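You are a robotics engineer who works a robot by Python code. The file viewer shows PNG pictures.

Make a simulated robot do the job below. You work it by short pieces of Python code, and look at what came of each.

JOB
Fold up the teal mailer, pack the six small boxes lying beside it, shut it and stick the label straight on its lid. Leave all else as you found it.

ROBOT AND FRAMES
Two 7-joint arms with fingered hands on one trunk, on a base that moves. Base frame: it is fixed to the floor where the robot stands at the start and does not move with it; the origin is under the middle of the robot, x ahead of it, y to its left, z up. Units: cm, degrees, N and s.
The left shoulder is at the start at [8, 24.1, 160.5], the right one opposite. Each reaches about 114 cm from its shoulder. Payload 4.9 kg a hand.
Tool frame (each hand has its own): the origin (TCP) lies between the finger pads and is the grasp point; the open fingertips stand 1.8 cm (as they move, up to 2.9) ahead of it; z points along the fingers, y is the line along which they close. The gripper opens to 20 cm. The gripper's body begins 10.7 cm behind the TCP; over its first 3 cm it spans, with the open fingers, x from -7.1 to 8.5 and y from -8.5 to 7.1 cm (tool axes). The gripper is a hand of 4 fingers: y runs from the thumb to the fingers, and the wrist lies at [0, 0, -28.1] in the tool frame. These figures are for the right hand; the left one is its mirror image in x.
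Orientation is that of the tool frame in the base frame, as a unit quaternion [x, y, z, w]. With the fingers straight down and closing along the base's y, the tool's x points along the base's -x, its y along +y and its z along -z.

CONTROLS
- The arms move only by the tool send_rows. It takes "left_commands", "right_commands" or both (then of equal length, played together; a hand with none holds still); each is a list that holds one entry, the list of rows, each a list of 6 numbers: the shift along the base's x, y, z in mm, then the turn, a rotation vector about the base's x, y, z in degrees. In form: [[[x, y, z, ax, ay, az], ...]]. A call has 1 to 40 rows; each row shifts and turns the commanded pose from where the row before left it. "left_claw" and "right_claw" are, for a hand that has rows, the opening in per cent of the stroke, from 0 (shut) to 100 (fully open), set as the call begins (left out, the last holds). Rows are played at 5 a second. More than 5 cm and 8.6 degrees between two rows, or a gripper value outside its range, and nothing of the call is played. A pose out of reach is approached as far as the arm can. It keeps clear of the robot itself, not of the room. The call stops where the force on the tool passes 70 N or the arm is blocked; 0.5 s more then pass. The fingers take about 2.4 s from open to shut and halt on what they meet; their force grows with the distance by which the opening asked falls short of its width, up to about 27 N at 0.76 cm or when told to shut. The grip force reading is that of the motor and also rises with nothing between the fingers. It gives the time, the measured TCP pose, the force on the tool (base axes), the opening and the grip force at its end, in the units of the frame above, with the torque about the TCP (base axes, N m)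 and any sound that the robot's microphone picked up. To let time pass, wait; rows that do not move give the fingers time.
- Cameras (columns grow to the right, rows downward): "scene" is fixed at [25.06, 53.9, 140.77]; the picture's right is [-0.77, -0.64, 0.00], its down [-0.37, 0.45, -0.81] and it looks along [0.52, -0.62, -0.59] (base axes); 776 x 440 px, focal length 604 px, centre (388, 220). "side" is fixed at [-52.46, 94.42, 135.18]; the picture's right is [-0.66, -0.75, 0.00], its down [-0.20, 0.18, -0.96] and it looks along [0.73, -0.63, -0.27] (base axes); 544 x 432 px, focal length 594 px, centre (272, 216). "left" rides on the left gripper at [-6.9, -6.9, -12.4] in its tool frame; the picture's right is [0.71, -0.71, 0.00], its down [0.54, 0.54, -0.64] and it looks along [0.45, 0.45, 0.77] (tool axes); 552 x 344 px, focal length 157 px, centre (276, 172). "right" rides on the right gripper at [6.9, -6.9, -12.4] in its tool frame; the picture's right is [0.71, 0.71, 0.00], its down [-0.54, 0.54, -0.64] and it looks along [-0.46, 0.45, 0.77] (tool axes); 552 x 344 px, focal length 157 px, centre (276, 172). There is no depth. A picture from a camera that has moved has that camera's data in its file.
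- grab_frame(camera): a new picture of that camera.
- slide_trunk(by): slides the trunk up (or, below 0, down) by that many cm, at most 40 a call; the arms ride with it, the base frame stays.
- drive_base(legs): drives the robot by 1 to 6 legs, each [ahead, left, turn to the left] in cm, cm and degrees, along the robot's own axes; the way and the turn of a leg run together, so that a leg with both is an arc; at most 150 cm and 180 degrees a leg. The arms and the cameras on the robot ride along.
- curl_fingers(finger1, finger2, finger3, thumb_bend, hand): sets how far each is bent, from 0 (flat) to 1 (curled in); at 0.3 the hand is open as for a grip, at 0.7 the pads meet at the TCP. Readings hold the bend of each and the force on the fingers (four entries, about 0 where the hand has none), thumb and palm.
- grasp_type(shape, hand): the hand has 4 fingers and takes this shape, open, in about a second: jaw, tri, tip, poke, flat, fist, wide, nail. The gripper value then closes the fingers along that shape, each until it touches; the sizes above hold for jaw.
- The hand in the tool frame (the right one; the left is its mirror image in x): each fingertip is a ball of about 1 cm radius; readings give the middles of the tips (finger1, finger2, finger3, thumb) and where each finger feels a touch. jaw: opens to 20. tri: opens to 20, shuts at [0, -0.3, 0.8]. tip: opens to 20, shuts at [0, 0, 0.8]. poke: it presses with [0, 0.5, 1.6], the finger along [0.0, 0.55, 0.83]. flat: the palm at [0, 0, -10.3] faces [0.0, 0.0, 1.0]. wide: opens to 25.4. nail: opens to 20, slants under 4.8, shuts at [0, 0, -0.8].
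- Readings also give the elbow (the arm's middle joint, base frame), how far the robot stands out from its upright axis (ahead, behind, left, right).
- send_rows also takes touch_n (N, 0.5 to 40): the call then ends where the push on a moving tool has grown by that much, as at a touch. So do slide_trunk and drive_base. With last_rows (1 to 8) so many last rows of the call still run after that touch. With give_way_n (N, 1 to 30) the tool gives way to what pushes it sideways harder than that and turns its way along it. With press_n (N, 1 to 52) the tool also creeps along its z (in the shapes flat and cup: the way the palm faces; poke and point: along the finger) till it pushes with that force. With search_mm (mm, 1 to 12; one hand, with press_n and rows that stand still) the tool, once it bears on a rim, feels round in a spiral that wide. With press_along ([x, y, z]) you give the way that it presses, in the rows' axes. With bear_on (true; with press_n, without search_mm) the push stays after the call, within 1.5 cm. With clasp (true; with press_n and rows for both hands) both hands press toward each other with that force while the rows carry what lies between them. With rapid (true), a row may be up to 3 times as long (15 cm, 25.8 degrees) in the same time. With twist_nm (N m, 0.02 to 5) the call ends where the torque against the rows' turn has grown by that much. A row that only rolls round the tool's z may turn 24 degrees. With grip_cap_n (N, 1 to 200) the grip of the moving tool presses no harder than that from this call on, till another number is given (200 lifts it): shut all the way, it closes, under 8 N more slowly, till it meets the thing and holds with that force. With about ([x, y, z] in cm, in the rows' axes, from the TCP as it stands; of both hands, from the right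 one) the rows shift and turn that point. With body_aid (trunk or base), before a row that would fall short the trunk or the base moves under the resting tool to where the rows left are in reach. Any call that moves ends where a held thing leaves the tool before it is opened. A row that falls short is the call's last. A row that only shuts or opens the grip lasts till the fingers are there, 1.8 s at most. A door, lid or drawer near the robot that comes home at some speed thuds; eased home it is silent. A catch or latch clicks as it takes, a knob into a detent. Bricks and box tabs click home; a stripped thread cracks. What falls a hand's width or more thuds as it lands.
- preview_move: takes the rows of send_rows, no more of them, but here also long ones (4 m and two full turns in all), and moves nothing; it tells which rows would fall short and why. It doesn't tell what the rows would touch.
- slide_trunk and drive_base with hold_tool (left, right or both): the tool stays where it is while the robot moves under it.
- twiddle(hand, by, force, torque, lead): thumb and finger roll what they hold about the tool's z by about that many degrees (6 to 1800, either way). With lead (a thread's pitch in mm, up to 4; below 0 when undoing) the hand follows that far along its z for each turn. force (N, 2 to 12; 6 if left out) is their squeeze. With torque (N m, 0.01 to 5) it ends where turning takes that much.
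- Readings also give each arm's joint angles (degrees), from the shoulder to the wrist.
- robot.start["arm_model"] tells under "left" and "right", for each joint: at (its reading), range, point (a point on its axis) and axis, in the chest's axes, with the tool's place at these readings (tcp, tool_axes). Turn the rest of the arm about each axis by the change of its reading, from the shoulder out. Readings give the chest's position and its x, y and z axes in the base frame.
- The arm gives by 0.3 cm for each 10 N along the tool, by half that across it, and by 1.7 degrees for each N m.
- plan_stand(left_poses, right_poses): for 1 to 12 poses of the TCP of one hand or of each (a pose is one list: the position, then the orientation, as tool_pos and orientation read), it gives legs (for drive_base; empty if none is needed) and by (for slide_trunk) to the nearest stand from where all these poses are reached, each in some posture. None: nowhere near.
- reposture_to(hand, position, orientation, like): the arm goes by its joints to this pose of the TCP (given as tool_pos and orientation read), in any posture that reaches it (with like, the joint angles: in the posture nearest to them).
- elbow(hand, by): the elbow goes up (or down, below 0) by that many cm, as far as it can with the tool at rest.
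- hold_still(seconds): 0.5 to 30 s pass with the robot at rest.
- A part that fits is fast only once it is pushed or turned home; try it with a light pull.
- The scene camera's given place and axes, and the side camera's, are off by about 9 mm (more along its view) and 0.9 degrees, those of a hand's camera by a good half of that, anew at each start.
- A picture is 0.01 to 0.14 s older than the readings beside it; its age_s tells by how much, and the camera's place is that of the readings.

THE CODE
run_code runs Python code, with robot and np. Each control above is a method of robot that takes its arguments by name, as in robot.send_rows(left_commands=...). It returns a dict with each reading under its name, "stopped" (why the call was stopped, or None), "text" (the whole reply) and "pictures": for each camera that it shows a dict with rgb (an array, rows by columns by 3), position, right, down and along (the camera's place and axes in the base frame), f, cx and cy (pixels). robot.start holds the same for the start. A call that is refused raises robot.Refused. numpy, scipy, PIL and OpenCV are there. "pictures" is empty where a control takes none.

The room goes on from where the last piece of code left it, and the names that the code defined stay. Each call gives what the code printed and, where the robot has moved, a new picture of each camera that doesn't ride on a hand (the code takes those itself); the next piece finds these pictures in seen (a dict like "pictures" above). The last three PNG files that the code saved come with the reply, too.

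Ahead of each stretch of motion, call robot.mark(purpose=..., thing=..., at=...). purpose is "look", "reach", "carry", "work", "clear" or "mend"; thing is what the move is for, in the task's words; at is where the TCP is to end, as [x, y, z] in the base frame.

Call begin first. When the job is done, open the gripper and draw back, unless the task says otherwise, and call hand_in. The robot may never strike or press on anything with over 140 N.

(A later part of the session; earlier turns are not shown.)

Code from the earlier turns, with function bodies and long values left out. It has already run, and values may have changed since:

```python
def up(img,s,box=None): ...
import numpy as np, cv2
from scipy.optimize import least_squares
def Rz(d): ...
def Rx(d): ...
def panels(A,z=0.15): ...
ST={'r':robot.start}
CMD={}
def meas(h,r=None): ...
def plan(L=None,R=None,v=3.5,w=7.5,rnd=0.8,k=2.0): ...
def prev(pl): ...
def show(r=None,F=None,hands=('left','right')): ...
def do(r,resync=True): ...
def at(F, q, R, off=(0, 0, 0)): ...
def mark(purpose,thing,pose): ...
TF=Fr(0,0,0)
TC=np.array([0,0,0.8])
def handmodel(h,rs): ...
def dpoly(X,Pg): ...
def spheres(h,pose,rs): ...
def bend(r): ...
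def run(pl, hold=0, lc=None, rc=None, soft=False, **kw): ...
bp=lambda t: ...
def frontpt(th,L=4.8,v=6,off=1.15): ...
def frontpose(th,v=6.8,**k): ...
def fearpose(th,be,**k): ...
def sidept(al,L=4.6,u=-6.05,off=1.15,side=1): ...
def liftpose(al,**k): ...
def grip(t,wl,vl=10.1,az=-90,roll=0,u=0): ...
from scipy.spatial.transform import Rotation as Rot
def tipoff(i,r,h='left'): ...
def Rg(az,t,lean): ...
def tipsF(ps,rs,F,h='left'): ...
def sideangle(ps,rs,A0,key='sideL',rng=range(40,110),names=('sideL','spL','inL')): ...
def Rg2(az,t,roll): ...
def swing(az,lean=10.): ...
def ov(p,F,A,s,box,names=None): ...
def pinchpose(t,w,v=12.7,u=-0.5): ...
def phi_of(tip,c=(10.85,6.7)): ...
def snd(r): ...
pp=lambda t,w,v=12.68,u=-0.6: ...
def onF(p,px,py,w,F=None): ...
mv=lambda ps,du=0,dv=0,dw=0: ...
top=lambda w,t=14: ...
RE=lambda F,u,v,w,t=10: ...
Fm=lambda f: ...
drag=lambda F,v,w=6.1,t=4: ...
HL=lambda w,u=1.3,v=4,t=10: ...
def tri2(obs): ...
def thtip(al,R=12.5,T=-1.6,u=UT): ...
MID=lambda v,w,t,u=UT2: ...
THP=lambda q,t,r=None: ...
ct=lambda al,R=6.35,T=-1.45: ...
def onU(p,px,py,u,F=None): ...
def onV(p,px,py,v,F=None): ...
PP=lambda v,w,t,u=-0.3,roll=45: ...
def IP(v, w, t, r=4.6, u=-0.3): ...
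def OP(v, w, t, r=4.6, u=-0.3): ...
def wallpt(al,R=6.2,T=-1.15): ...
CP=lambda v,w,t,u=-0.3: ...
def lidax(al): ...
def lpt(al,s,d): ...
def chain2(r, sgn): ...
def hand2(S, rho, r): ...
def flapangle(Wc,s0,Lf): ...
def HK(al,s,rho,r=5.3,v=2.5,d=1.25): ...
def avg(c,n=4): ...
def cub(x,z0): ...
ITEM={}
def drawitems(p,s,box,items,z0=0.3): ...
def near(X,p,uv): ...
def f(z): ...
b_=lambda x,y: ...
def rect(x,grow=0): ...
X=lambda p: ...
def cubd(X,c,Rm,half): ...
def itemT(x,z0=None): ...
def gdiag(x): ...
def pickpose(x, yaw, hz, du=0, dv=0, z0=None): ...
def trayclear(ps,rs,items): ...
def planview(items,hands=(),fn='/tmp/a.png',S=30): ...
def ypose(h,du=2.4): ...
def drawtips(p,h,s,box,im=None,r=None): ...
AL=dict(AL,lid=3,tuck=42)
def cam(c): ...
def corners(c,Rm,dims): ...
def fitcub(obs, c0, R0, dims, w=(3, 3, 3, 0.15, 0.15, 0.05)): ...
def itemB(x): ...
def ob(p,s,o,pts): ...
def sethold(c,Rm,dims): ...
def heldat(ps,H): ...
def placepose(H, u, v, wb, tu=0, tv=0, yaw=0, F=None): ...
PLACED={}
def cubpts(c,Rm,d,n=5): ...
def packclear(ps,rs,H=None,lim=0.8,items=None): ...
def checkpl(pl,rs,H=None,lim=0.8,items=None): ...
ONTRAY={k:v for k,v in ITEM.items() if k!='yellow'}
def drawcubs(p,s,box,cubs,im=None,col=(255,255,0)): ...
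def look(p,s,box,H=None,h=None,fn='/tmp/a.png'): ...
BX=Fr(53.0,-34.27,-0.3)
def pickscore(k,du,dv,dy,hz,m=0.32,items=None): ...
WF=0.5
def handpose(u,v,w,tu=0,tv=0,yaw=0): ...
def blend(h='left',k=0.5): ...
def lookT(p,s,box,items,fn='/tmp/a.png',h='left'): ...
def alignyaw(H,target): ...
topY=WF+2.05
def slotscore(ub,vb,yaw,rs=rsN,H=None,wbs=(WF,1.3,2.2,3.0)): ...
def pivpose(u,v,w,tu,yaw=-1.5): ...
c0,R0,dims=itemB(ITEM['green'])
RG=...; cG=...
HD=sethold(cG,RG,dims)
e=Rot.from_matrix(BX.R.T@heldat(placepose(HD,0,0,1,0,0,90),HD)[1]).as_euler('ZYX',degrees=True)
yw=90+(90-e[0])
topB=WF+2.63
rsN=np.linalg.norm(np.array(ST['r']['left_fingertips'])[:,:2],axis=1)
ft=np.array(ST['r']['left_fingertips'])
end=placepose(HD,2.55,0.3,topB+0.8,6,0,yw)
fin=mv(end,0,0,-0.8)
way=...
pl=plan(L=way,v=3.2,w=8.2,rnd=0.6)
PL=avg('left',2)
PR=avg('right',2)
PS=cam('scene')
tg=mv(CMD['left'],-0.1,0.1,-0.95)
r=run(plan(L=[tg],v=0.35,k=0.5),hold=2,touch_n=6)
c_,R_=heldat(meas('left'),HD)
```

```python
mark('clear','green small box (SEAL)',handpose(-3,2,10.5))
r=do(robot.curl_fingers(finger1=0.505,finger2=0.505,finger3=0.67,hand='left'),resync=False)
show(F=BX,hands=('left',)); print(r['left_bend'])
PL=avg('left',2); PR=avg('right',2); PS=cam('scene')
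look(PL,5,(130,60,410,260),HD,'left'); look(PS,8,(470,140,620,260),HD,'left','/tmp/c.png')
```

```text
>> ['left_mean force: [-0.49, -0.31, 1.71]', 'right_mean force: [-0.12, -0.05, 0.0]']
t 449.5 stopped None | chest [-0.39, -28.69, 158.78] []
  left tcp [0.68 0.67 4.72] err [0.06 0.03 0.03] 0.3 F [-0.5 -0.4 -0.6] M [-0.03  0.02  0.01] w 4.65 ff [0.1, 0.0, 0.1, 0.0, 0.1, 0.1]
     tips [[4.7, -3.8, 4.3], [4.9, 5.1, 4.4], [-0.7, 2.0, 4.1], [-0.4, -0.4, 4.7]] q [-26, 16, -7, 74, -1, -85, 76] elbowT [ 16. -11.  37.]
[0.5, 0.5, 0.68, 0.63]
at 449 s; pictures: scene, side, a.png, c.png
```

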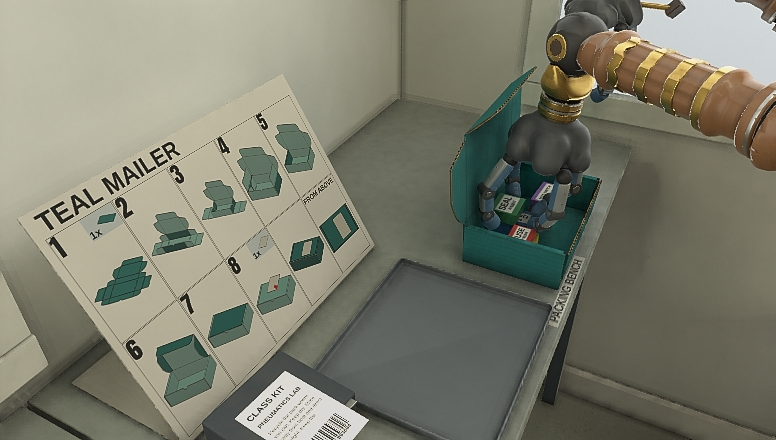

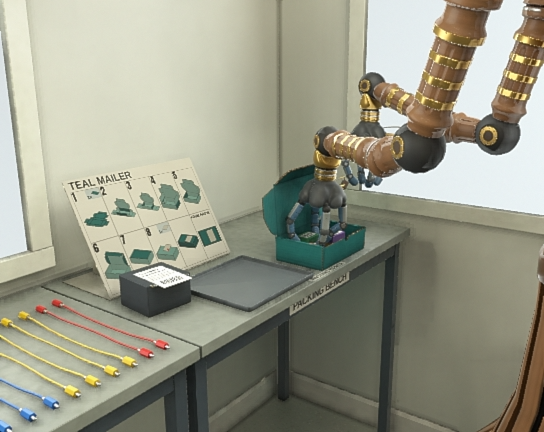

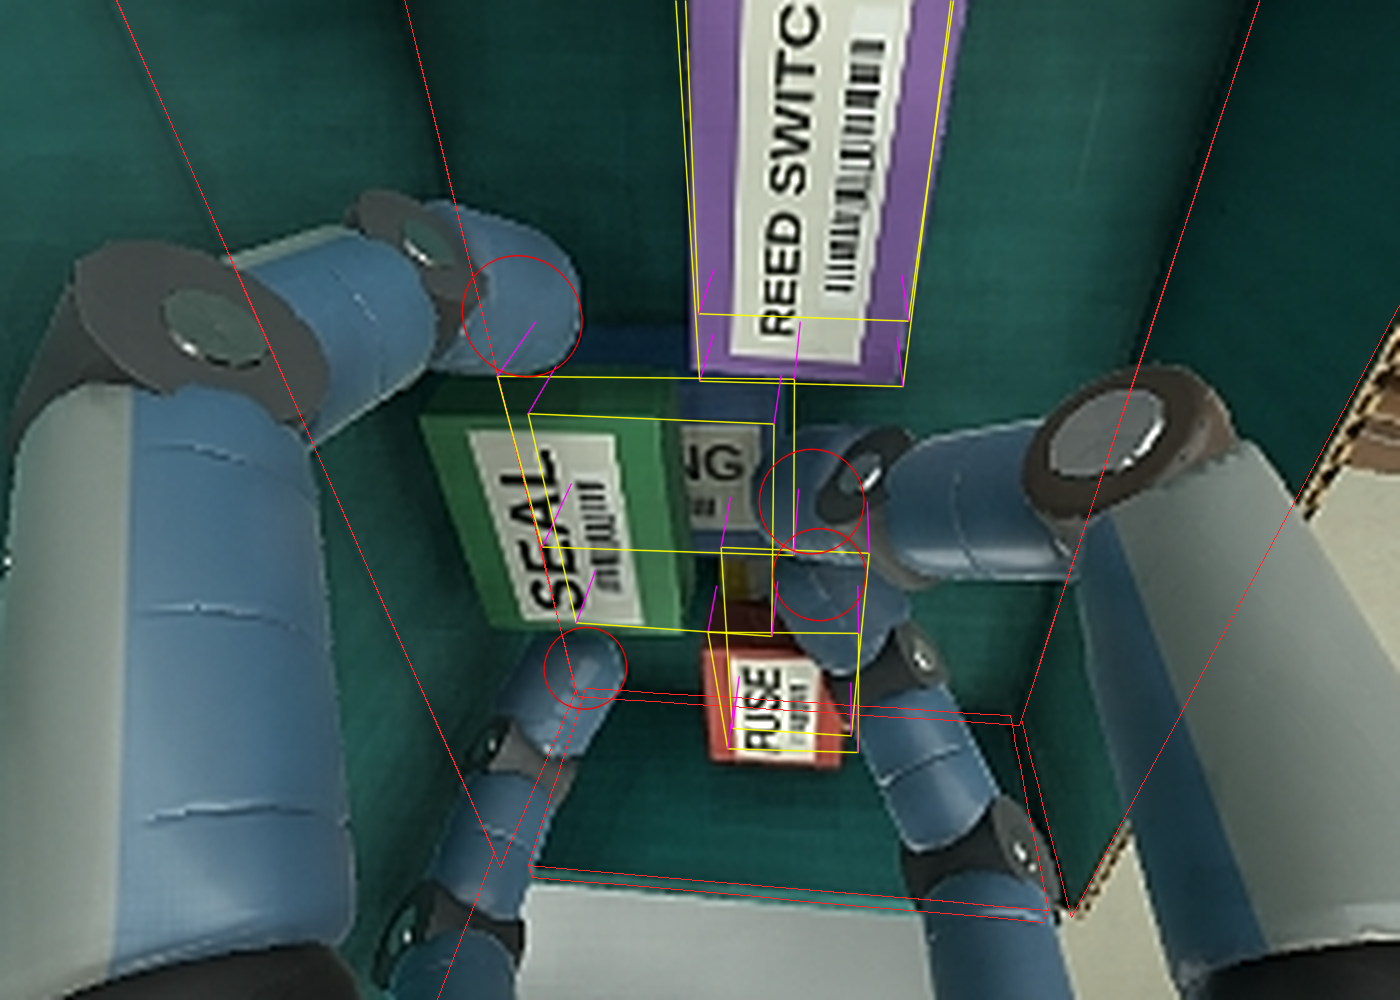

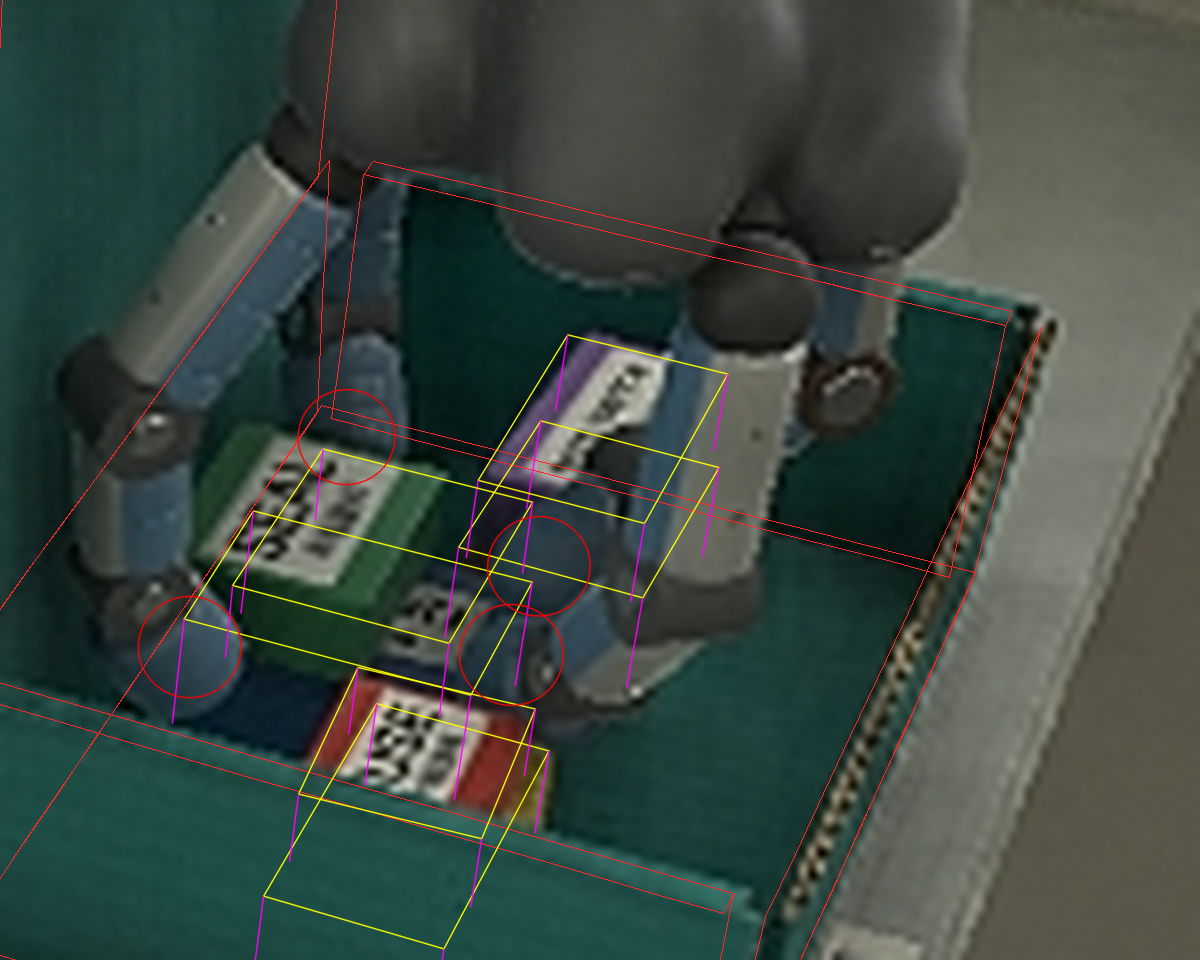

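```python
PLACED['green']=(BX.p([4.3,0.4,topB+0.89]),BX.R@Rz(90),np.array(ITEM['green'][3:6]))
PLACED['red']=(BX.p([0.3,6.5,topY+0.815]),BX.R@Rz(92),np.array(ITEM['red'][3:6]))
Pn=panels(dict(AL,lid=4,wingL=0,wingR=0),0.15); print(Pn['wingL'].round(2)); print(Pn['lid'].round(2)); print(Pn['spL'].round(2),Pn['inL'].round(2))
Pn=panels(dict(AL,lid=4,wingL=90,wingR=0),0.15); print(Pn['wingL'].round(2))
HG=np.array([7.84,0,6.6])
def lidR(al): 
    a=np.radians(al); return np.array([-np.cos(a),0,np.sin(a)]),np.array([-np.sin(a),0,-np.cos(a)])
def claw(h,al,x,d,s,phi,tau,sig,F=None):
    # tips' centre at (x outward from the wing crease, d inward of the lid, s along it); thumb outward
    F=F or BX; m=1 if h=='left' else -1
    es,ed=lidR(al); ex=np.array([0,m,0.])
    wv=es+np.tan(np.radians(tau))*ed+np.tan(np.radians(sig))*ex; wv/=np.linalg.norm(wv)
    ax=np.cross(es,wv); Rt=Rot.from_rotvec(ax/np.linalg.norm(ax)*np.arccos(es@wv)).as_matrix() if np.linalg.norm(ax)>1e-9 else np.eye(3)
    th=Rt@(np.cos(np.radians(phi))*ex+np.sin(np.radians(phi))*ed)
    z=-wv; y=-th; R=np.c_[np.cross(y,z),y,z]
    c=HG+s*es+d*ed+(10.4+x)*ex
    return at(F,c,R,TC)
def lidco(h,al,X,F=None):
    F=F or BX; m=1 if h=='left' else -1; es,ed=lidR(al); Y=F.inv(X)-HG
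    return np.stack([m*Y[...,1]-10.4,Y@ed,Y@es],-1)
def tipsW(h,ps,rs):
    m=1 if h=='right' else -1; rs=np.broadcast_to(rs,4)
    return np.array([ps[0]+ps[1]@[e[0]*r,e[1]*r,0.8] for e,r in zip([(m,0),(0,1),(-m,0),(0,-1)],rs)])
def solvefold(th,rho,sC,tau,sig,rs,al=91,gA=1.2,gC=1.2):
    def res(q):
        T=lidco('left',al,tipsW('left',claw('left',al,*q,tau,sig),rs)); t=np.radians(th)
        C2=T[3]; A1=T[1]
        return [A1[1]-gA,C2[0]-(rho*np.cos(t)+gC*np.sin(t)),C2[1]-(rho*np.sin(t)-gC*np.cos(t)),C2[2]-sC]
    return least_squares(res,[0,0,10,0]).x
def fingerclear(h,ps,rs,A,keys=('lid','tuck','wingL','wingR','front','spL','spR','sideL','sideR'),lim=1.0,F=None):
    F=F or BX
    X,rad,N=spheres(h,ps,rs); XF=F.inv(X); Pn=panels(A,0.15); N=np.array(N); out={}
    for k in keys:
        d=dpoly(XF,Pn[k])-rad-0.15
        for g in ('f1','f2','f3','th','bo','ca','ne'):
            m=np.array([n.startswith(g) for n in N]); i=np.argmin(np.where(m,d,99))
            if d[i]<lim: out[k+'-'+N[i]]=round(float(d[i]),2)
    return out
def handgap(pl_,pr_,rl,rr):
    X,r1,N1=spheres('left',pl_,rl); Y,r2,N2=spheres('right',pr_,rr)
    D_=np.linalg.norm(X[:,None]-Y[None],axis=2)-r1[:,None]-r2[None]; i,j=np.unravel_index(D_.argmin(),D_.shape); return round(float(D_[i,j]),1),N1[i],N2[j]
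for tau,sig,r_,sC in ((28,22,4.5,8.8),(35,25,4.5,8.8)):
    print('---',tau,sig,r_,sC)
    for th,rho in ((0,4.4),(30,4.4),(60,4.3),(80,4.1),(97,3.8)):
        q=solvefold(th,rho,sC,tau,sig,r_); ps=claw('left',91,*q,tau,sig); pr=claw('right',91,*q,tau,sig)
        print(th,q.round(1),lidco('left',91,tipsW('left',ps,r_)).round(1).tolist(),fingerclear('left',ps,r_,dict(AL,lid=3,wingL=th,wingR=th)),handgap(ps,pr,r_,r_))
```

```text
[[ 7.84 10.4   6.79]
 [ 7.84 12.3   7.69]
 [ 7.84 14.35  9.99]
 [ 7.84 16.05 13.09]
 [ 7.84 16.05 18.19]
 [ 7.84 10.4  20.19]]
[[  7.84  10.4    6.59]
 [  7.84  10.4   21.04]
 [  7.84 -10.4   21.04]
 [  7.84 -10.4    6.59]]
[[ 6.95 11.48  6.65]
 [ 6.95 10.83  6.65]
 [-6.95 10.83  6.65]
 [-6.95 11.48  6.65]] [[ 6.95 10.83  6.65]
 [ 6.95 10.83  0.3 ]
 [-6.95 10.83  0.3 ]
 [-6.95 10.83  6.65]]
[[ 7.84 10.4   6.79]
 [ 5.94 10.4   7.69]
 [ 3.89 10.4   9.99]
 [ 2.19 10.4  13.09]
 [ 2.19 10.4  18.19]
 [ 7.84 10.4  20.19]]
--- 28 22 4.5 8.8
0 [  0.2   0.    9.9 -12.1] [[0.7, 3.9, 7.6], [-4.0, 1.2, 10.9], [-0.3, -3.9, 12.1], [4.4, -1.2, 8.8]] {'lid-f2tip': 0.05, 'tuck-f2prox': 0.21, 'wingL-thdist': -0.34} (8.4, 'f2mid', 'f2mid')
30 [ 0.2  1.2 10.5  4.9] [[-0.5, 5.2, 8.6], [-3.9, 1.2, 12.2], [1.0, -2.9, 12.3], [4.4, 1.2, 8.8]] {'lid-f2tip': 0.05, 'tuck-f2prox': -1.1, 'wingL-thtip': 0.05} (8.6, 'f2mid', 'f2mid')
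60 [-0.7  2.2 10.9 19. ] [[-2.4, 6.1, 9.5], [-4.6, 1.2, 13.0], [1.0, -1.8, 12.3], [3.2, 3.1, 8.8]] {'lid-f2tip': 0.05, 'lid-f3tip': 0.89, 'tuck-f2mid': -1.23, 'wingL-f3tip': 0.89, 'wingL-thtip': 0.05} (7.8, 'f2mid', 'f2mid')
80 [-1.8  2.5 11.  24.2] [[-3.9, 6.3, 9.8], [-5.5, 1.2, 13.2], [0.3, -1.3, 12.2], [1.9, 3.8, 8.8]] {'lid-f2tip': 0.05, 'lid-f3tip': 0.18, 'tuck-f2mid': -1.21, 'wingL-f3tip': 0.18, 'wingL-thtip': 0.05} (6.2, 'f2mid', 'f2mid')
97 [-2.9  2.6 11.  24.9] [[-5.1, 6.4, 9.8], [-6.6, 1.2, 13.2], [-0.8, -1.2, 12.2], [0.7, 3.9, 8.8]] {'lid-f2tip': 0.05, 'lid-f3tip': 0.09, 'tuck-f2mid': -1.25, 'tuck-f3dist': 0.54, 'wingL-f3dist': 0.21, 'wingL-thtip': 0.05} (4.0, 'f2mid', 'f2mid')
--- 35 25 4.5 8.8
0 [  0.2  -0.    9.9 -11. ] [[0.5, 3.6, 7.2], [-4.0, 1.2, 11.0], [-0.1, -3.6, 12.6], [4.4, -1.2, 8.8]] {'lid-f2tip': 0.05, 'wingL-thdist': -0.46} (8.8, 'f2mid', 'f2mid')
30 [ 0.3  1.2 10.7  7.1] [[-0.7, 5.0, 8.5], [-3.8, 1.2, 12.6], [1.3, -2.6, 12.9], [4.4, 1.2, 8.8]] {'lid-f2tip': 0.05, 'tuck-f2mid': -0.69, 'wingL-thdist': 0.02} (9.4, 'f2mid', 'f2mid')
60 [-0.5  2.2 11.2 22. ] [[-2.5, 5.8, 9.6], [-4.2, 1.2, 13.6], [1.5, -1.5, 12.8], [3.2, 3.1, 8.8]] {'lid-f2tip': 0.05, 'lid-f3tip': 0.99, 'tuck-f2mid': -1.25, 'wingL-f3tip': 0.99, 'wingL-thtip': 0.05} (9.1, 'f2mid', 'f2mid')
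80 [-1.6  2.5 11.3 27.6] [[-3.9, 6.1, 9.9], [-5.1, 1.2, 13.9], [0.8, -1.1, 12.7], [1.9, 3.8, 8.8]] {'lid-f2tip': 0.05, 'lid-f3tip': 0.16, 'tuck-f2mid': -1.16, 'wingL-f3tip': 0.16, 'wingL-thtip': 0.05} (7.6, 'f2mid', 'f2mid')
97 [-2.7  2.6 11.4 28.3] [[-5.1, 6.1, 10.0], [-6.2, 1.2, 13.9], [-0.3, -1.0, 12.7], [0.7, 3.9, 8.8]] {'lid-f2tip': 0.05, 'lid-f3dist': -0.2, 'tuck-f2mid': -1.12, 'tuck-f3dist': 0.3, 'wingL-f3dist': -0.2, 'wingL-thtip': 0.05} (5.4, 'f2mid', 'f2mid')
at 449 s; pictures: none, as the robot has not moved
```

```python
def tuckfree(ps,rs,al,F=None):
    X,rad,N=spheres('left',ps,rs); XF=(F or BX).inv(X); m=np.array([n.startswith('f2') for n in N])
    best=-20
    for t in range(-20,60,2):
        if (dpoly(XF[m],panels(dict(AL,lid=94-al,tuck=t),0.15)['tuck'])-rad[m]-0.15).min()<0: break
        best=t
    return best
out=[]
for r_ in (4.2,4.6,5.0):
  for tau in (24,30,36,42):
    for sig in (14,18,22,26):
      for sC in (7.2,8.0,8.8):
        lo,hi=2.5,5.2
        for it in range(7):
            rho=(lo+hi)/2
            q=solvefold(97,rho,sC,tau,sig,r_); ps=claw('left',91,*q,tau,sig)
            X,rad,N=spheres('left',ps,r_); m=np.array([n.startswith('f3') for n in N]); Lc=lidco('left',91,X[m])
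            ok_=(Lc[:,2]<14.6); g=(-Lc[ok_,1]-rad[m][ok_]-0.15).min() if ok_.any() else -1
            if g>0.05: lo=rho
            else: hi=rho
        hg=handgap(ps,claw('right',91,*q,tau,sig),r_,r_)[0]
        pe=claw('left',46,q[0],q[1],q[2]-0.8,q[3],tau,sig)
        fc=fingerclear('left',pe,r_,dict(AL,lid=48,wingL=97),keys=('front','spL'),lim=5)
        out.append((tuckfree(ps,r_,91),hg,round(min(fc.values()),1),round(rho,1),r_,tau,sig,sC,lidco('left',91,tipsW('left',ps,r_))[[1,2],2].round(1).tolist()))
good=[o for o in out if o[1]>=2.5 and o[2]>=0.5 and o[3]>=3.4]
for o in sorted(good,reverse=True)[:25]: print(o)
```

```text
(12, 4.6, 0.5, 3.6, 4.2, 24, 22, 8.8, [12.7, 11.7])
(8, 6.0, 0.8, 3.7, 4.2, 24, 26, 8.8, [13.2, 11.7])
(6, 5.1, 0.8, 4.2, 4.6, 24, 26, 8.8, [13.7, 11.9])
(4, 4.2, 0.6, 4.8, 5.0, 24, 26, 8.8, [14.2, 12.1])
at 449 s; pictures: none, as the robot has not moved
```

```python
import time as _t
WO=np.array([[0,0.2],[1.9,1.1],[3.95,3.4],[5.65,6.5],[5.65,11.6],[0,13.6]])
def lidpanels(th,tk):
    t=np.radians(th); k=np.radians(tk)
    wing=np.array([[r_*np.cos(t),r_*np.sin(t),s_] for r_,s_ in WO])
    lid=np.array([[0,0,0],[0,0,14.45],[-20.8,0,14.45],[-20.8,0,0.]])
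    tuck=np.array([[x_,l_*np.sin(k),14.45+l_*np.cos(k)] for x_,l_ in ((-0.4,0),(-0.4,4.3),(-1.8,5.87),(-19,5.87),(-20.4,4.3),(-20.4,0))])
    return wing,lid,tuck
class HM:
    def __init__(s,rs):
        s.rs=np.array(rs,float); S_,N=handmodel('left',rs); s.S=S_[:,:3]; s.rad=S_[:,3].copy(); s.N=np.array(N)
        s.rad[[n.endswith('dist') for n in N]]+=0.08; s.rad[[n.endswith('tip') for n in N]]=1.05
        s.g={g:np.array([n.startswith(g) for n in N]) for g in ('f1','f2','f3','th','bo')}
        s.tip={g:list(N).index(g+'tip') for g in ('f1','f2','f3','th')}
    def L(s,q):
        x,d,s_,phi,tau,sig=q
        # lid coordinates (x,d,s); for the left side (x,d,s) is right-handed with x=+v, d=-u, s=+w
        es=np.array([0,0,1.]); wv=np.array([np.tan(np.radians(sig)),np.tan(np.radians(tau)),1]); wv/=np.linalg.norm(wv)
        ax=np.cross(es,wv); n=np.linalg.norm(ax); Rt=Rot.from_rotvec(ax/max(n,1e-9)*np.arccos(wv[2])).as_matrix()
        th=Rt@[np.cos(np.radians(phi)),np.sin(np.radians(phi)),0]; z=-wv; y=-th; R=np.c_[np.cross(y,z),y,z]
        return (s.S-[0,0,0.8])@R.T+[x,d,s_]
def wallsL(al):
    es,ed=lidR(al); Pn=panels(AL,0.15); f=lambda P_:np.stack([P_[:,1]-10.4,(P_-HG)@ed,(P_-HG)@es],-1)
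    fr=Pn['front'].copy(); sp=Pn['spL'].copy(); sp[:,2]+=0.05
    return f(fr),f(sp)
def report(hm,q,th,al,tk=42):
    X=hm.L(q); wing,lid,tuck=lidpanels(th,tk); fr,sp=wallsL(al); o={}
    for k,Pg in (('wing',wing),('lid',lid),('tuck',tuck),('front',fr),('side',sp)):
        d=dpoly(X,Pg)-hm.rad-0.15
        for g in hm.g: o[k+'-'+g]=d[hm.g[g]].min()
    o['gap']=2*((X[:,0]+10.4-hm.rad).min())
    return X,o
def solvewp(hm,q0,th,al,sC,sAmax,touchA,touchC,tk,xC1=-1.2,rhomin=3.7,wq=(0.15,0.15,0.15,0.02,0.03,0.03)):
    t=np.radians(th)
    def res(q):
        X,o=report(hm,q,th,al,tk); C2=X[hm.tip['th']]; A1=X[hm.tip['f2']]; C1=X[hm.tip['f3']]
        rho=C2[0]*np.cos(t)+C2[1]*np.sin(t); nC=C2[0]*np.sin(t)-C2[1]*np.cos(t); lo=lambda v_,m:min(0,v_-m)
        r=[10*o['wing-th']+10*lo(nC,1.2),3*lo(rho,rhomin),3*lo(4.8,rho),1.5*(C2[2]-sC),2*lo(sAmax,A1[2]),
           10*(A1[1]-1.2) if touchA else 10*lo(A1[1],1.2),
           10*min(o['lid-f3'],o['wing-f3']) if touchC else 5*lo(min(o['lid-f3'],o['wing-f3']),0.4),5*lo(-1.0,C1[1]),
           3*lo(xC1,C1[0]) if touchC else 0,
           4*lo(o['tuck-f2'],0.15),4*lo(o['tuck-f3'],0.0),4*lo(o['tuck-bo'],0.3),5*lo(o['wing-f1'],0.4),5*lo(o['lid-f1'],0.4),
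           5*lo(min(o['front-f1'],o['front-f2'],o['front-bo'],o['side-th'],o['side-f1']),0.6),2*lo(o['gap'],3.2)]
        return np.r_[r,(q-q0)*wq]
    s=least_squares(res,q0,x_scale=[1,1,1,8,8,8],max_nfev=40); return s.x,np.sqrt((s.fun[:-6]**2).sum())
def prq(hm,q,th,al):
    X,o=report(hm,q,th,al)
    print('th',th,'al',al,'q',q.round(1),{g:X[i].round(1).tolist() for g,i in hm.tip.items()},{k:round(float(v_),1) for k,v_ in o.items() if v_<0.7 or k=='gap'})
t0=_t.time(); res_=[]
for rA1 in (2.5,3.5,4.5):
  for rC1 in (4.2,5.0):
    for rC2 in (3.6,4.4):
        hm=HM([2.6,rA1,rC1,rC2]); q0=np.array([-2.7,2.6,10.3,22,38,20.])
        qa,ea=solvewp(hm,q0,96,91,8.0,12,False,True,42)
        qb,eb=solvewp(hm,qa,96,47,7.4,12,False,True,30)
        qc,ec=solvewp(hm,qa,60,91,9.0,12,True,False,42)
        res_.append((round(ea+eb+ec,2),round(ea,2),round(eb,2),round(ec,2),rA1,rC1,rC2,qa.round(0),qb.round(0),qc.round(0)))
for o in sorted(res_,key=lambda o:o[0]): print(o)
print(_t.time()-t0)
```

```text
(np.float64(0.17), np.float64(0.05), np.float64(0.07), np.float64(0.05), 2.5, 5.0, 4.4, array([-3.,  3., 10., 19., 32., 17.]), array([-3.,  3.,  9., 20., 22., 21.]), array([-1.,  2., 10., 18., 39.,  8.]))
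(np.float64(0.23), np.float64(0.08), np.float64(0.08), np.float64(0.07), 2.5, 5.0, 3.6, array([-3.,  3.,  9., 13., 26., 16.]), array([-2.,  4.,  9., 14., 14., 21.]), array([-1.,  2., 10., 17., 35.,  3.]))
(np.float64(0.23), np.float64(0.08), np.float64(0.08), np.float64(0.06), 3.5, 5.0, 3.6, array([-3.,  3.,  9., 13., 26., 16.]), array([-2.,  4.,  9., 13., 14., 22.]), array([-1.,  2., 10., 15., 34.,  5.]))
(np.float64(0.27), np.float64(0.16), np.float64(0.04), np.float64(0.06), 3.5, 5.0, 4.4, array([-3.,  3., 10., 14., 30., 21.]), array([-3.,  3.,  9., 19., 23., 24.]), array([-1.,  2., 10., 15., 37.,  8.]))
(np.float64(0.36), np.float64(0.21), np.float64(0.09), np.float64(0.06), 4.5, 5.0, 3.6, array([-2.,  3.,  9., 12., 26., 20.]), array([-2.,  4.,  9., 12., 15., 26.]), array([-1.,  2., 10., 15., 35.,  8.]))
(np.float64(0.61), np.float64(0.48), np.float64(0.04), np.float64(0.08), 4.5, 5.0, 4.4, array([-3.,  3., 10., 11., 28., 25.]), array([-3.,  3., 10., 16., 23., 28.]), array([-1.,  2., 10., 15., 39., 10.]))
(np.float64(2.43), np.float64(1.86), np.float64(0.51), np.float64(0.06), 2.5, 4.2, 4.4, array([-3.,  2.,  9., 17., 29., 15.]), array([-3.,  3.,  9., 20., 24., 16.]), array([-1.,  2., 10., 15., 34.,  4.]))
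(np.float64(2.84), np.float64(1.82), np.float64(0.98), np.float64(0.05), 2.5, 4.2, 3.6, array([-3.,  2.,  9., 17., 27.,  9.]), array([-3.,  3.,  9., 17., 19., 13.]), array([-1.,  2., 10., 17., 35.,  3.]))
(np.float64(3.41), np.float64(2.15), np.float64(1.2), np.float64(0.06), 3.5, 4.2, 3.6, array([-2.,  3.,  9., 14., 26., 15.]), array([-2.,  3.,  9., 15., 19., 14.]), array([-1.,  2., 10., 15., 33.,  4.]))
(np.float64(3.45), np.float64(2.35), np.float64(0.82), np.float64(0.28), 3.5, 4.2, 4.4, array([-3.,  3.,  9., 14., 30., 20.]), array([-3.,  3.,  9., 17., 23., 19.]), array([-1.,  2., 10., 14., 33.,  6.]))
(np.float64(4.1), np.float64(2.57), np.float64(1.41), np.float64(0.12), 4.5, 4.2, 3.6, array([-2.,  3.,  9., 13., 29., 19.]), array([-2.,  3.,  9., 14., 19., 18.]), array([-1.,  2., 10., 13., 32.,  5.]))
(np.float64(5.17), np.float64(2.89), np.float64(1.29), np.float64(0.99), 4.5, 4.2, 4.4, array([-3.,  3.,  9., 15., 31., 23.]), array([-3.,  3.,  9., 15., 23., 23.]), array([-1.,  2., 10., 13., 35., 11.]))
31.493951320648193
at 449 s; pictures: none, as the robot has not moved
```

```python
import inspect, time
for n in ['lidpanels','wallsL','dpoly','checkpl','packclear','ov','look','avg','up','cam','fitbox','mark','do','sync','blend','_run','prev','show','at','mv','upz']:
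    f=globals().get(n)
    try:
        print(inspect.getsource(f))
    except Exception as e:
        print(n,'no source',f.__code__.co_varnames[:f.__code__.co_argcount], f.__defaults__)
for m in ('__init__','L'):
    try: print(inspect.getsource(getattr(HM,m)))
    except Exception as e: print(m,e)
from PIL import Image
ps_=avg('scene',4); pr_=avg('right',4); pd_=avg('side',4)
print(type(ps_))
```

```text
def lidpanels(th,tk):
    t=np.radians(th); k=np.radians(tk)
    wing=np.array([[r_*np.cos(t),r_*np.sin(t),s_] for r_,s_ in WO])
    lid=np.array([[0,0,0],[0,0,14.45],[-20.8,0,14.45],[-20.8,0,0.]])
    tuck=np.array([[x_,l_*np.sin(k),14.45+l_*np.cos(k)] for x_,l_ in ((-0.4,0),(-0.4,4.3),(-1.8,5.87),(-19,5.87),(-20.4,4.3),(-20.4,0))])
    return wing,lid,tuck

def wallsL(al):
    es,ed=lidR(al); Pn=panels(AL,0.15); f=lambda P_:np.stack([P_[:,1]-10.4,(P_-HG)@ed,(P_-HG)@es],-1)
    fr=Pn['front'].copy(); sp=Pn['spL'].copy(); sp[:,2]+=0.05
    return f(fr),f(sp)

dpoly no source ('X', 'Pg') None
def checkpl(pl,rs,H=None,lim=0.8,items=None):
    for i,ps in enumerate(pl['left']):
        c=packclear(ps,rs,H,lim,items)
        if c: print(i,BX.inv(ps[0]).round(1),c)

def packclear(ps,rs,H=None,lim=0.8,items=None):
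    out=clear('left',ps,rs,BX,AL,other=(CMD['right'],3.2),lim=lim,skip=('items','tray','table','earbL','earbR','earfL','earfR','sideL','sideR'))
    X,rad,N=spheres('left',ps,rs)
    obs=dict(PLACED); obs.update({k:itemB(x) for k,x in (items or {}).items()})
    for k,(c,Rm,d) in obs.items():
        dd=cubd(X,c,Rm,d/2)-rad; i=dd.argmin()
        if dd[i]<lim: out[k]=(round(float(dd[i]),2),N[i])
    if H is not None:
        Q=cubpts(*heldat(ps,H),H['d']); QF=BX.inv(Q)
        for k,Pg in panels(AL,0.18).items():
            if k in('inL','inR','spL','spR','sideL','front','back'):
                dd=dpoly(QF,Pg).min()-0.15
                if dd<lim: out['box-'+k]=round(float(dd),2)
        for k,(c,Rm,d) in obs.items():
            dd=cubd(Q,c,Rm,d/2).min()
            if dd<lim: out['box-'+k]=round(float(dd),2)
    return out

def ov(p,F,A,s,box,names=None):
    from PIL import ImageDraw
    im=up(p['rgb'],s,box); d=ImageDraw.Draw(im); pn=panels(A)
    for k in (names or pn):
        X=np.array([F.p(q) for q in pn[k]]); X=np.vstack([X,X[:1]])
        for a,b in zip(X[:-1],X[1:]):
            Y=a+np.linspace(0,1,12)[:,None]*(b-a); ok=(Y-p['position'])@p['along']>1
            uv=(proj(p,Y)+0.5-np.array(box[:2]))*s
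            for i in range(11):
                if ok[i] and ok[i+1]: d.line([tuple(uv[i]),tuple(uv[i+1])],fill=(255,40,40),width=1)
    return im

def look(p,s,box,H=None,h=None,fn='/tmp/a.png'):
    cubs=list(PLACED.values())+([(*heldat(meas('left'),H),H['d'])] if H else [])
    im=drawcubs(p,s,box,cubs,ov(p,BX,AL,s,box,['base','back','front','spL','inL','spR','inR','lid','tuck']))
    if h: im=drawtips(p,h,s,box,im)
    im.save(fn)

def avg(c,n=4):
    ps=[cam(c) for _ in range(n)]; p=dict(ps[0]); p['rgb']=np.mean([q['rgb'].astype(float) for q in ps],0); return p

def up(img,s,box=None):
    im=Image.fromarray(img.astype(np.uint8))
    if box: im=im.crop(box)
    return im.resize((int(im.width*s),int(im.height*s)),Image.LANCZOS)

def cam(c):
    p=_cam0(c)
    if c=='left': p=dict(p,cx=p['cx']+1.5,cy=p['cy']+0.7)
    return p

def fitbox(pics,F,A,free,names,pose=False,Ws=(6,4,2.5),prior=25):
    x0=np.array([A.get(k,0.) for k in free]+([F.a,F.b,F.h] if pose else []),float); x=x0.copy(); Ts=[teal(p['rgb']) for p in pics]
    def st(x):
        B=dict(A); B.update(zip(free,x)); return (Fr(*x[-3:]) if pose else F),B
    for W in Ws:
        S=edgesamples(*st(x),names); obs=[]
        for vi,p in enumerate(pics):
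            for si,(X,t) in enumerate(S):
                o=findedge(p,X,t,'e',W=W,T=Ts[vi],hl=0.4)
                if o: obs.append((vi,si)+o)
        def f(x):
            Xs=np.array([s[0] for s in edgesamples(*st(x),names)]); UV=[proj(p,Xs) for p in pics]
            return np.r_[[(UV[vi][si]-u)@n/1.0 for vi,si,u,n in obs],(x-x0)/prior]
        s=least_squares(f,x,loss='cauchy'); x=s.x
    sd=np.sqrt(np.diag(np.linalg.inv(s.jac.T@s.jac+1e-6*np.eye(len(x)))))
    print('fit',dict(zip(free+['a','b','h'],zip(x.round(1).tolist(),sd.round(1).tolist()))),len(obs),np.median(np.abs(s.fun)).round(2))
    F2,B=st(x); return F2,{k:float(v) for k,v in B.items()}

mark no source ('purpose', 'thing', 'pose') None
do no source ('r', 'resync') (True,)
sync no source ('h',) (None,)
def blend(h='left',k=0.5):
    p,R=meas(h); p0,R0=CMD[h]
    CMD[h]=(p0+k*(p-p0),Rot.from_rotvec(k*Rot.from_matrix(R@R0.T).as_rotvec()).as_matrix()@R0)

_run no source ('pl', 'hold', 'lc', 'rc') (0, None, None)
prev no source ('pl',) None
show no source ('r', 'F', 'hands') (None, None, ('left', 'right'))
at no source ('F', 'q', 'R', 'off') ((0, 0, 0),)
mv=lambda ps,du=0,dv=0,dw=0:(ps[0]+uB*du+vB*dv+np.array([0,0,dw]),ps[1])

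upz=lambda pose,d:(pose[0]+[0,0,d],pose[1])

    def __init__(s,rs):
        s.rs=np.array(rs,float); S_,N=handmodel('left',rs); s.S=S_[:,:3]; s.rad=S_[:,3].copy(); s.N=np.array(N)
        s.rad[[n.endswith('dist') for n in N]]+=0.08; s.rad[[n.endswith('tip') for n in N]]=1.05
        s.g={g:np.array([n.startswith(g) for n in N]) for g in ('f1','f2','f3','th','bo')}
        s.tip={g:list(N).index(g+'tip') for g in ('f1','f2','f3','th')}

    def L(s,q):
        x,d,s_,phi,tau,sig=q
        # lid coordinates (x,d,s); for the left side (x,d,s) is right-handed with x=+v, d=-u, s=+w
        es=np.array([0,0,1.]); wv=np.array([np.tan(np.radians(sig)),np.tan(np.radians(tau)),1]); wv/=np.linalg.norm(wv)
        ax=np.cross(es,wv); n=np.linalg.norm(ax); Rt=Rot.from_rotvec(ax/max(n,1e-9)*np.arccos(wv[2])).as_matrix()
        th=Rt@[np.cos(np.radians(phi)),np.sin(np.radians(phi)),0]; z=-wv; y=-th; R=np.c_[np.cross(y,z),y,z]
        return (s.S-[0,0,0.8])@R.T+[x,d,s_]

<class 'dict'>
at 449 s; pictures: none, as the robot has not moved
```

```python
up(ps_['rgb'],1.8).save('/tmp/a.png'); up(pd_['rgb'],2).save('/tmp/b.png'); ov(pr_,BX,AL,2.4,(0,0,552,344),['lid','tuck','wingL','wingR','front','spL','spR']).save('/tmp/c.png')
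```

```text
at 449 s; pictures: a.png, b.png, c.png
```

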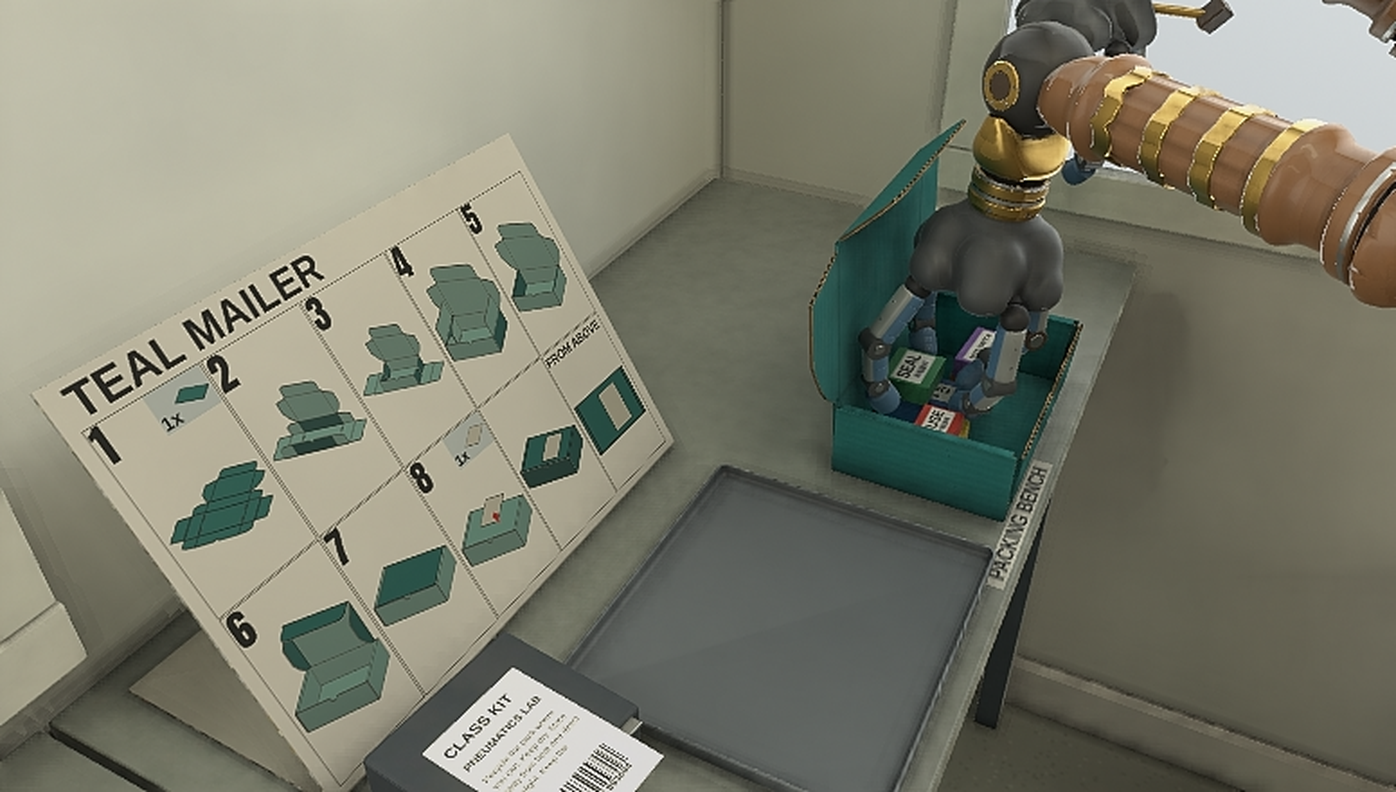

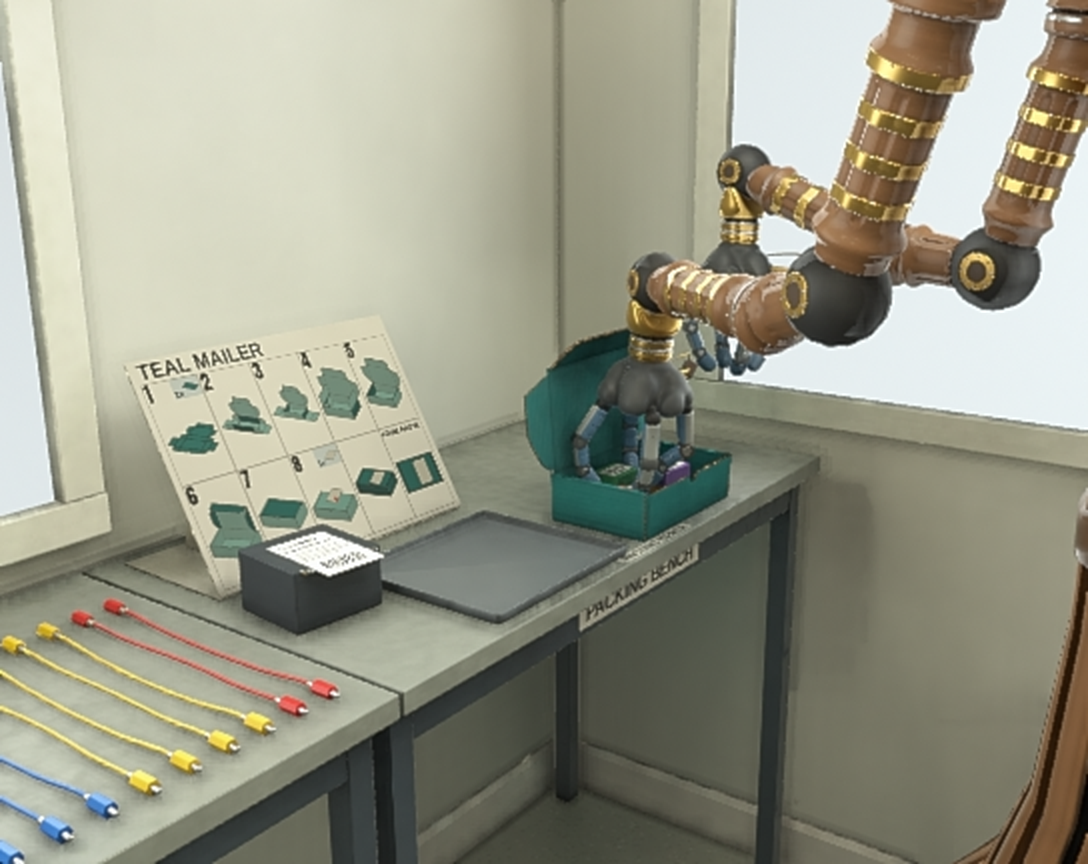

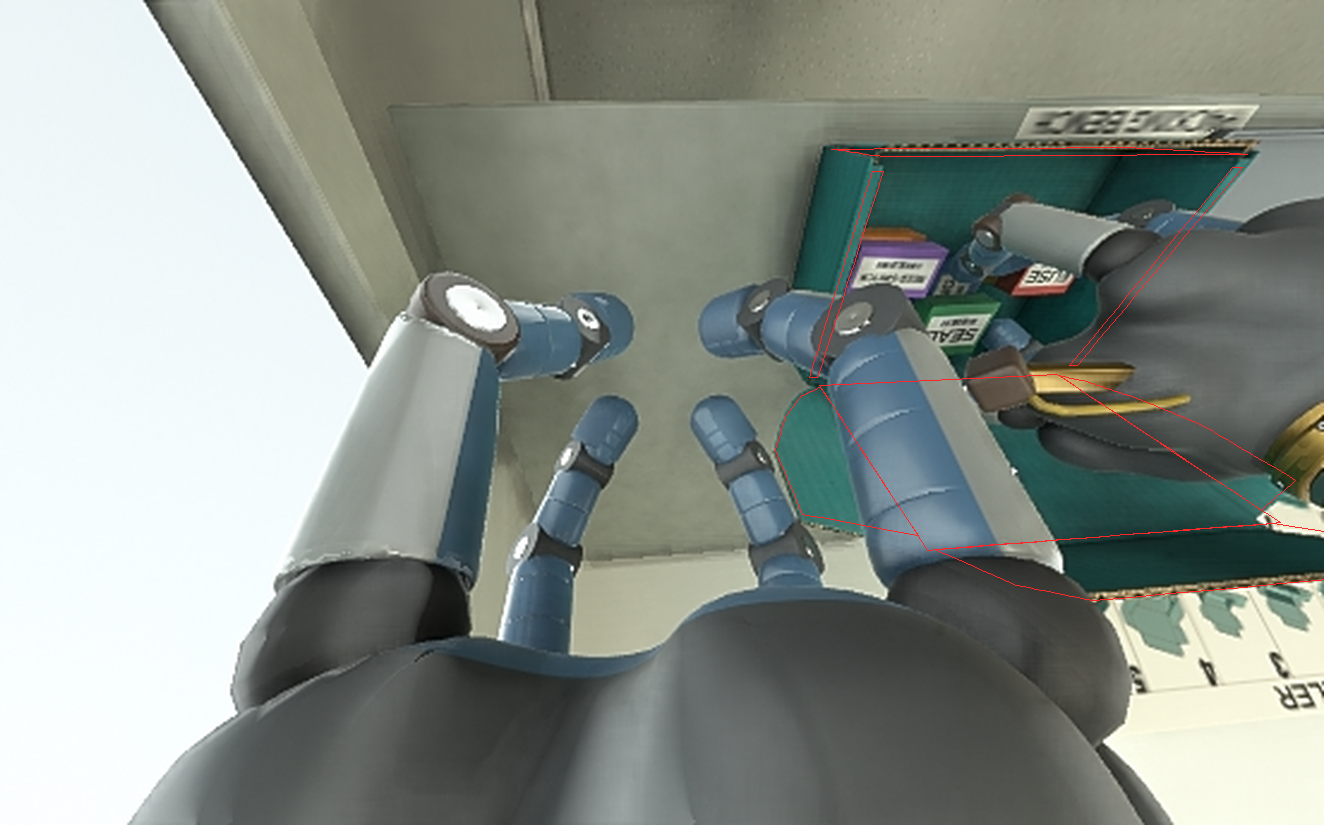

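```python
rsW=[2.6,2.5,5.0,4.4]; hm=HM(rsW)
WP={}
q=np.array([-1,2,10,18,39,8.])
for th,sC,dA in ((60,9.0,2.5),(45,9.4,2.0),(30,9.8,1.5),(15,10.2,1.2),(5,10.3,1.2),(-3,10.3,1.2)):
    q,e=solvewp(hm,q,th,91,sC,sC+dA,True,False,42); WP[(th,91)]=q; print(round(e,2),end=' '); prq(hm,q,th,91)
q=WP[(60,91)]
for th,al,sC,dA,tc in ((75,91,8.6,3,False),(88,91,8.3,3.5,False),(96,91,8.1,4,True),(96,80,7.9,4,True),(96,68,7.7,4,True),(96,57,7.5,4,True),(96,47,7.3,4,True)):
    q,e=solvewp(hm,q,th,al,sC,sC+dA,True,tc,42); WP[(th,al)]=q; print(round(e,2),end=' '); prq(hm,q,th,al)
```

```text
0.01 th 60 al 91 q [-1.2  1.7 10.3 18.1 39.1  7.3] {'f1': [-2.1, 3.7, 8.8], 'f2': [-3.5, 1.2, 11.0], 'f3': [0.5, -2.0, 13.1], 'th': [2.9, 2.6, 9.0]} {'wing-th': 0.0, 'lid-f2': 0.0, 'tuck-f2': 0.1, 'gap': 5.2}
0.0 th 45 al 91 q [-0.4  1.5 10.4 12.4 39.3  7.6] {'f1': [-1.0, 3.5, 8.9], 'f2': [-2.8, 1.2, 11.0], 'f3': [0.9, -2.3, 13.4], 'th': [3.9, 2.1, 9.4]} {'wing-th': -0.0, 'lid-f2': -0.0, 'tuck-f2': 0.5, 'gap': 6.6}
23.4 th 30 al 91 q [-0.4  1.6 10.4 13.5 40.6  6.4] {'f1': [-1.0, 3.5, 8.9], 'f2': [-2.8, 1.2, 11.0], 'f3': [1.0, -2.2, 13.5], 'th': [3.9, 2.2, 9.4]} {'wing-th': -1.2, 'lid-f2': -0.0, 'tuck-f2': 0.6, 'gap': 6.4}
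24.0 th 15 al 91 q [-0.4  1.5 11.  10.3 40.4  4.6] {'f1': [-0.9, 3.4, 9.3], 'f2': [-2.8, 1.2, 11.4], 'f3': [0.6, -2.3, 14.1], 'th': [3.9, 2.0, 10.2]} {'wing-th': -0.3, 'lid-f2': 0.0, 'tuck-f2': 0.6, 'gap': 6.0}
24.0 th 5 al 91 q [-0.4  1.5 11.1 10.  40.3  4.5] {'f1': [-0.9, 3.4, 9.4], 'f2': [-2.8, 1.2, 11.5], 'f3': [0.6, -2.3, 14.2], 'th': [3.9, 2.0, 10.3]} {'wing-th': 0.4, 'lid-f2': 0.0, 'tuck-f2': 0.5, 'gap': 5.9}
24.0 th -3 al 91 q [-0.4  1.5 11.1 10.  40.3  4.5] {'f1': [-0.9, 3.4, 9.4], 'f2': [-2.8, 1.2, 11.5], 'f3': [0.6, -2.3, 14.2], 'th': [3.9, 2.0, 10.3]} {'lid-f2': 0.0, 'tuck-f2': 0.5, 'gap': 5.9}
0.13 th 75 al 91 q [-1.9  1.9  9.7 22.4 37.   2.1] {'f1': [-3.0, 3.9, 8.3], 'f2': [-4.2, 1.2, 10.3], 'f3': [0.0, -1.8, 12.4], 'th': [2.1, 3.2, 8.5]} {'wing-f3': 0.4, 'wing-th': 0.0, 'lid-f2': 0.0, 'lid-f3': 0.4, 'tuck-f2': 0.1, 'tuck-f3': 0.6, 'gap': 3.2}
1.48 th 88 al 91 q [-2.5  2.   9.3 25.6 37.2  6.7] {'f1': [-3.7, 3.9, 8.0], 'f2': [-4.8, 1.2, 10.2], 'f3': [-0.3, -1.7, 11.8], 'th': [1.3, 3.4, 7.8]} {'wing-f3': 0.3, 'wing-th': 0.0, 'lid-f2': 0.0, 'lid-f3': 0.3, 'tuck-f2': -0.0, 'tuck-f3': 0.5, 'gap': 3.1}
2.56 th 96 al 91 q [-3.   2.   9.4 26.2 39.2  8.9] {'f1': [-4.2, 3.9, 8.1], 'f2': [-5.2, 1.3, 10.4], 'f3': [-0.6, -1.6, 12.0], 'th': [0.8, 3.4, 7.7]} {'wing-f3': 0.1, 'wing-th': -0.0, 'lid-f2': 0.1, 'lid-f3': 0.0, 'tuck-f2': 0.1, 'tuck-f3': 0.2, 'gap': 2.7}
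2.46 th 96 al 80 q [-3.   2.   9.2 26.  37.7  9.1] {'f1': [-4.2, 3.9, 7.9], 'f2': [-5.2, 1.3, 10.1], 'f3': [-0.6, -1.6, 11.6], 'th': [0.8, 3.4, 7.5]} {'wing-f3': 0.2, 'wing-th': -0.0, 'lid-f2': 0.1, 'lid-f3': 0.0, 'tuck-f2': 0.1, 'tuck-f3': 0.2, 'gap': 2.8}
2.4 th 96 al 68 q [-3.   2.   9.1 26.1 37.4  9. ] {'f1': [-4.2, 3.9, 7.8], 'f2': [-5.2, 1.3, 10.0], 'f3': [-0.6, -1.6, 11.5], 'th': [0.8, 3.4, 7.4]} {'wing-f3': 0.2, 'wing-th': -0.0, 'lid-f2': 0.1, 'lid-f3': 0.0, 'tuck-f2': 0.1, 'tuck-f3': 0.2, 'gap': 2.8}
2.35 th 96 al 57 q [-3.   2.   9.  26.2 37.2  9. ] {'f1': [-4.2, 4.0, 7.7], 'f2': [-5.2, 1.3, 9.9], 'f3': [-0.6, -1.6, 11.4], 'th': [0.8, 3.4, 7.3]} {'wing-f3': 0.2, 'wing-th': -0.0, 'lid-f2': 0.1, 'lid-f3': 0.0, 'tuck-f2': 0.1, 'tuck-f3': 0.2, 'gap': 2.8}
4.61 th 96 al 47 q [-3.   2.  10.  27.  39.8  8.8] {'f1': [-4.2, 3.8, 8.6], 'f2': [-5.1, 1.2, 11.0], 'f3': [-0.5, -1.6, 12.5], 'th': [0.8, 3.3, 8.2]} {'wing-f3': 0.1, 'wing-th': -0.0, 'lid-f2': -0.0, 'lid-f3': 0.0, 'tuck-f2': -0.3, 'tuck-f3': 0.1, 'front-f1': -0.0, 'gap': 2.8}
at 449 s; pictures: none, as the robot has not moved
```

```python
for th,sC,dA,g in ((30,9.8,1.5,[0,1.1,10.5,4,39,8]),(15,10.2,1.2,[0.2,0.6,10.6,-6,39,8]),(5,10.3,1.2,[0.2,0.3,10.6,-13,39,8]),(-3,10.3,1.2,[0.2,0.1,10.6,-20,39,8])):
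    q,e=solvewp(hm,np.array(g,float),th,91,sC,sC+dA,True,False,42); WP[(th,91)]=q; print(round(e,2),end=' '); prq(hm,q,th,91)
    X,o=report(hm,q,th,91); wing,lid,tuck=lidpanels(th,42)
    m=hm.g['th']; d=dpoly(X,wing)-hm.rad-0.15; i=np.argmin(np.where(m,d,99)); print('   contact',hm.N[i],X[i].round(1), 'tipgap',d[hm.tip['th']].round(2))
```

```text
0.0 th 30 al 91 q [ 0.3  1.1 10.4  1.5 38.9  8.6] {'f1': [0.1, 3.2, 8.8], 'f2': [-2.2, 1.2, 10.7], 'f3': [0.6, -2.8, 13.5], 'th': [4.6, 1.1, 9.8]} {'wing-th': -0.0, 'lid-f2': -0.0, 'gap': 7.7}
   contact thdist [ 5.5  1.7 10.5] tipgap 0.2
0.01 th 15 al 91 q [  0.7   0.7  10.2 -12.   38.    9.8] {'f1': [1.1, 2.7, 8.6], 'f2': [-1.8, 1.2, 10.2], 'f3': [-0.1, -3.1, 13.4], 'th': [5.0, -0.2, 10.2]} {'wing-th': -0.0, 'lid-f2': -0.0, 'gap': 8.8}
   contact thdist [ 5.8  0.2 11. ] tipgap 0.32
0.01 th 5 al 91 q [  0.8   0.3  10.  -21.5  36.3  11.2] {'f1': [1.6, 2.2, 8.4], 'f2': [-1.5, 1.2, 9.8], 'f3': [-0.8, -3.3, 13.0], 'th': [4.9, -1.2, 10.3]} {'wing-th': -0.0, 'lid-f2': -0.0, 'gap': 9.9}
   contact thdist [ 6.2 -0.6 11.6] tipgap 0.4
0.02 th -3 al 91 q [  0.1   0.1   9.7 -30.   35.   11.2] {'f1': [1.3, 1.9, 8.2], 'f2': [-2.1, 1.2, 9.3], 'f3': [-2.1, -3.4, 12.5], 'th': [4.0, -1.9, 10.3]} {'wing-th': -0.0, 'lid-f2': -0.0, 'gap': 9.2}
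   contact thdist [ 5.2 -1.6 11.8] tipgap 0.53
at 449 s; pictures: none, as the robot has not moved
```

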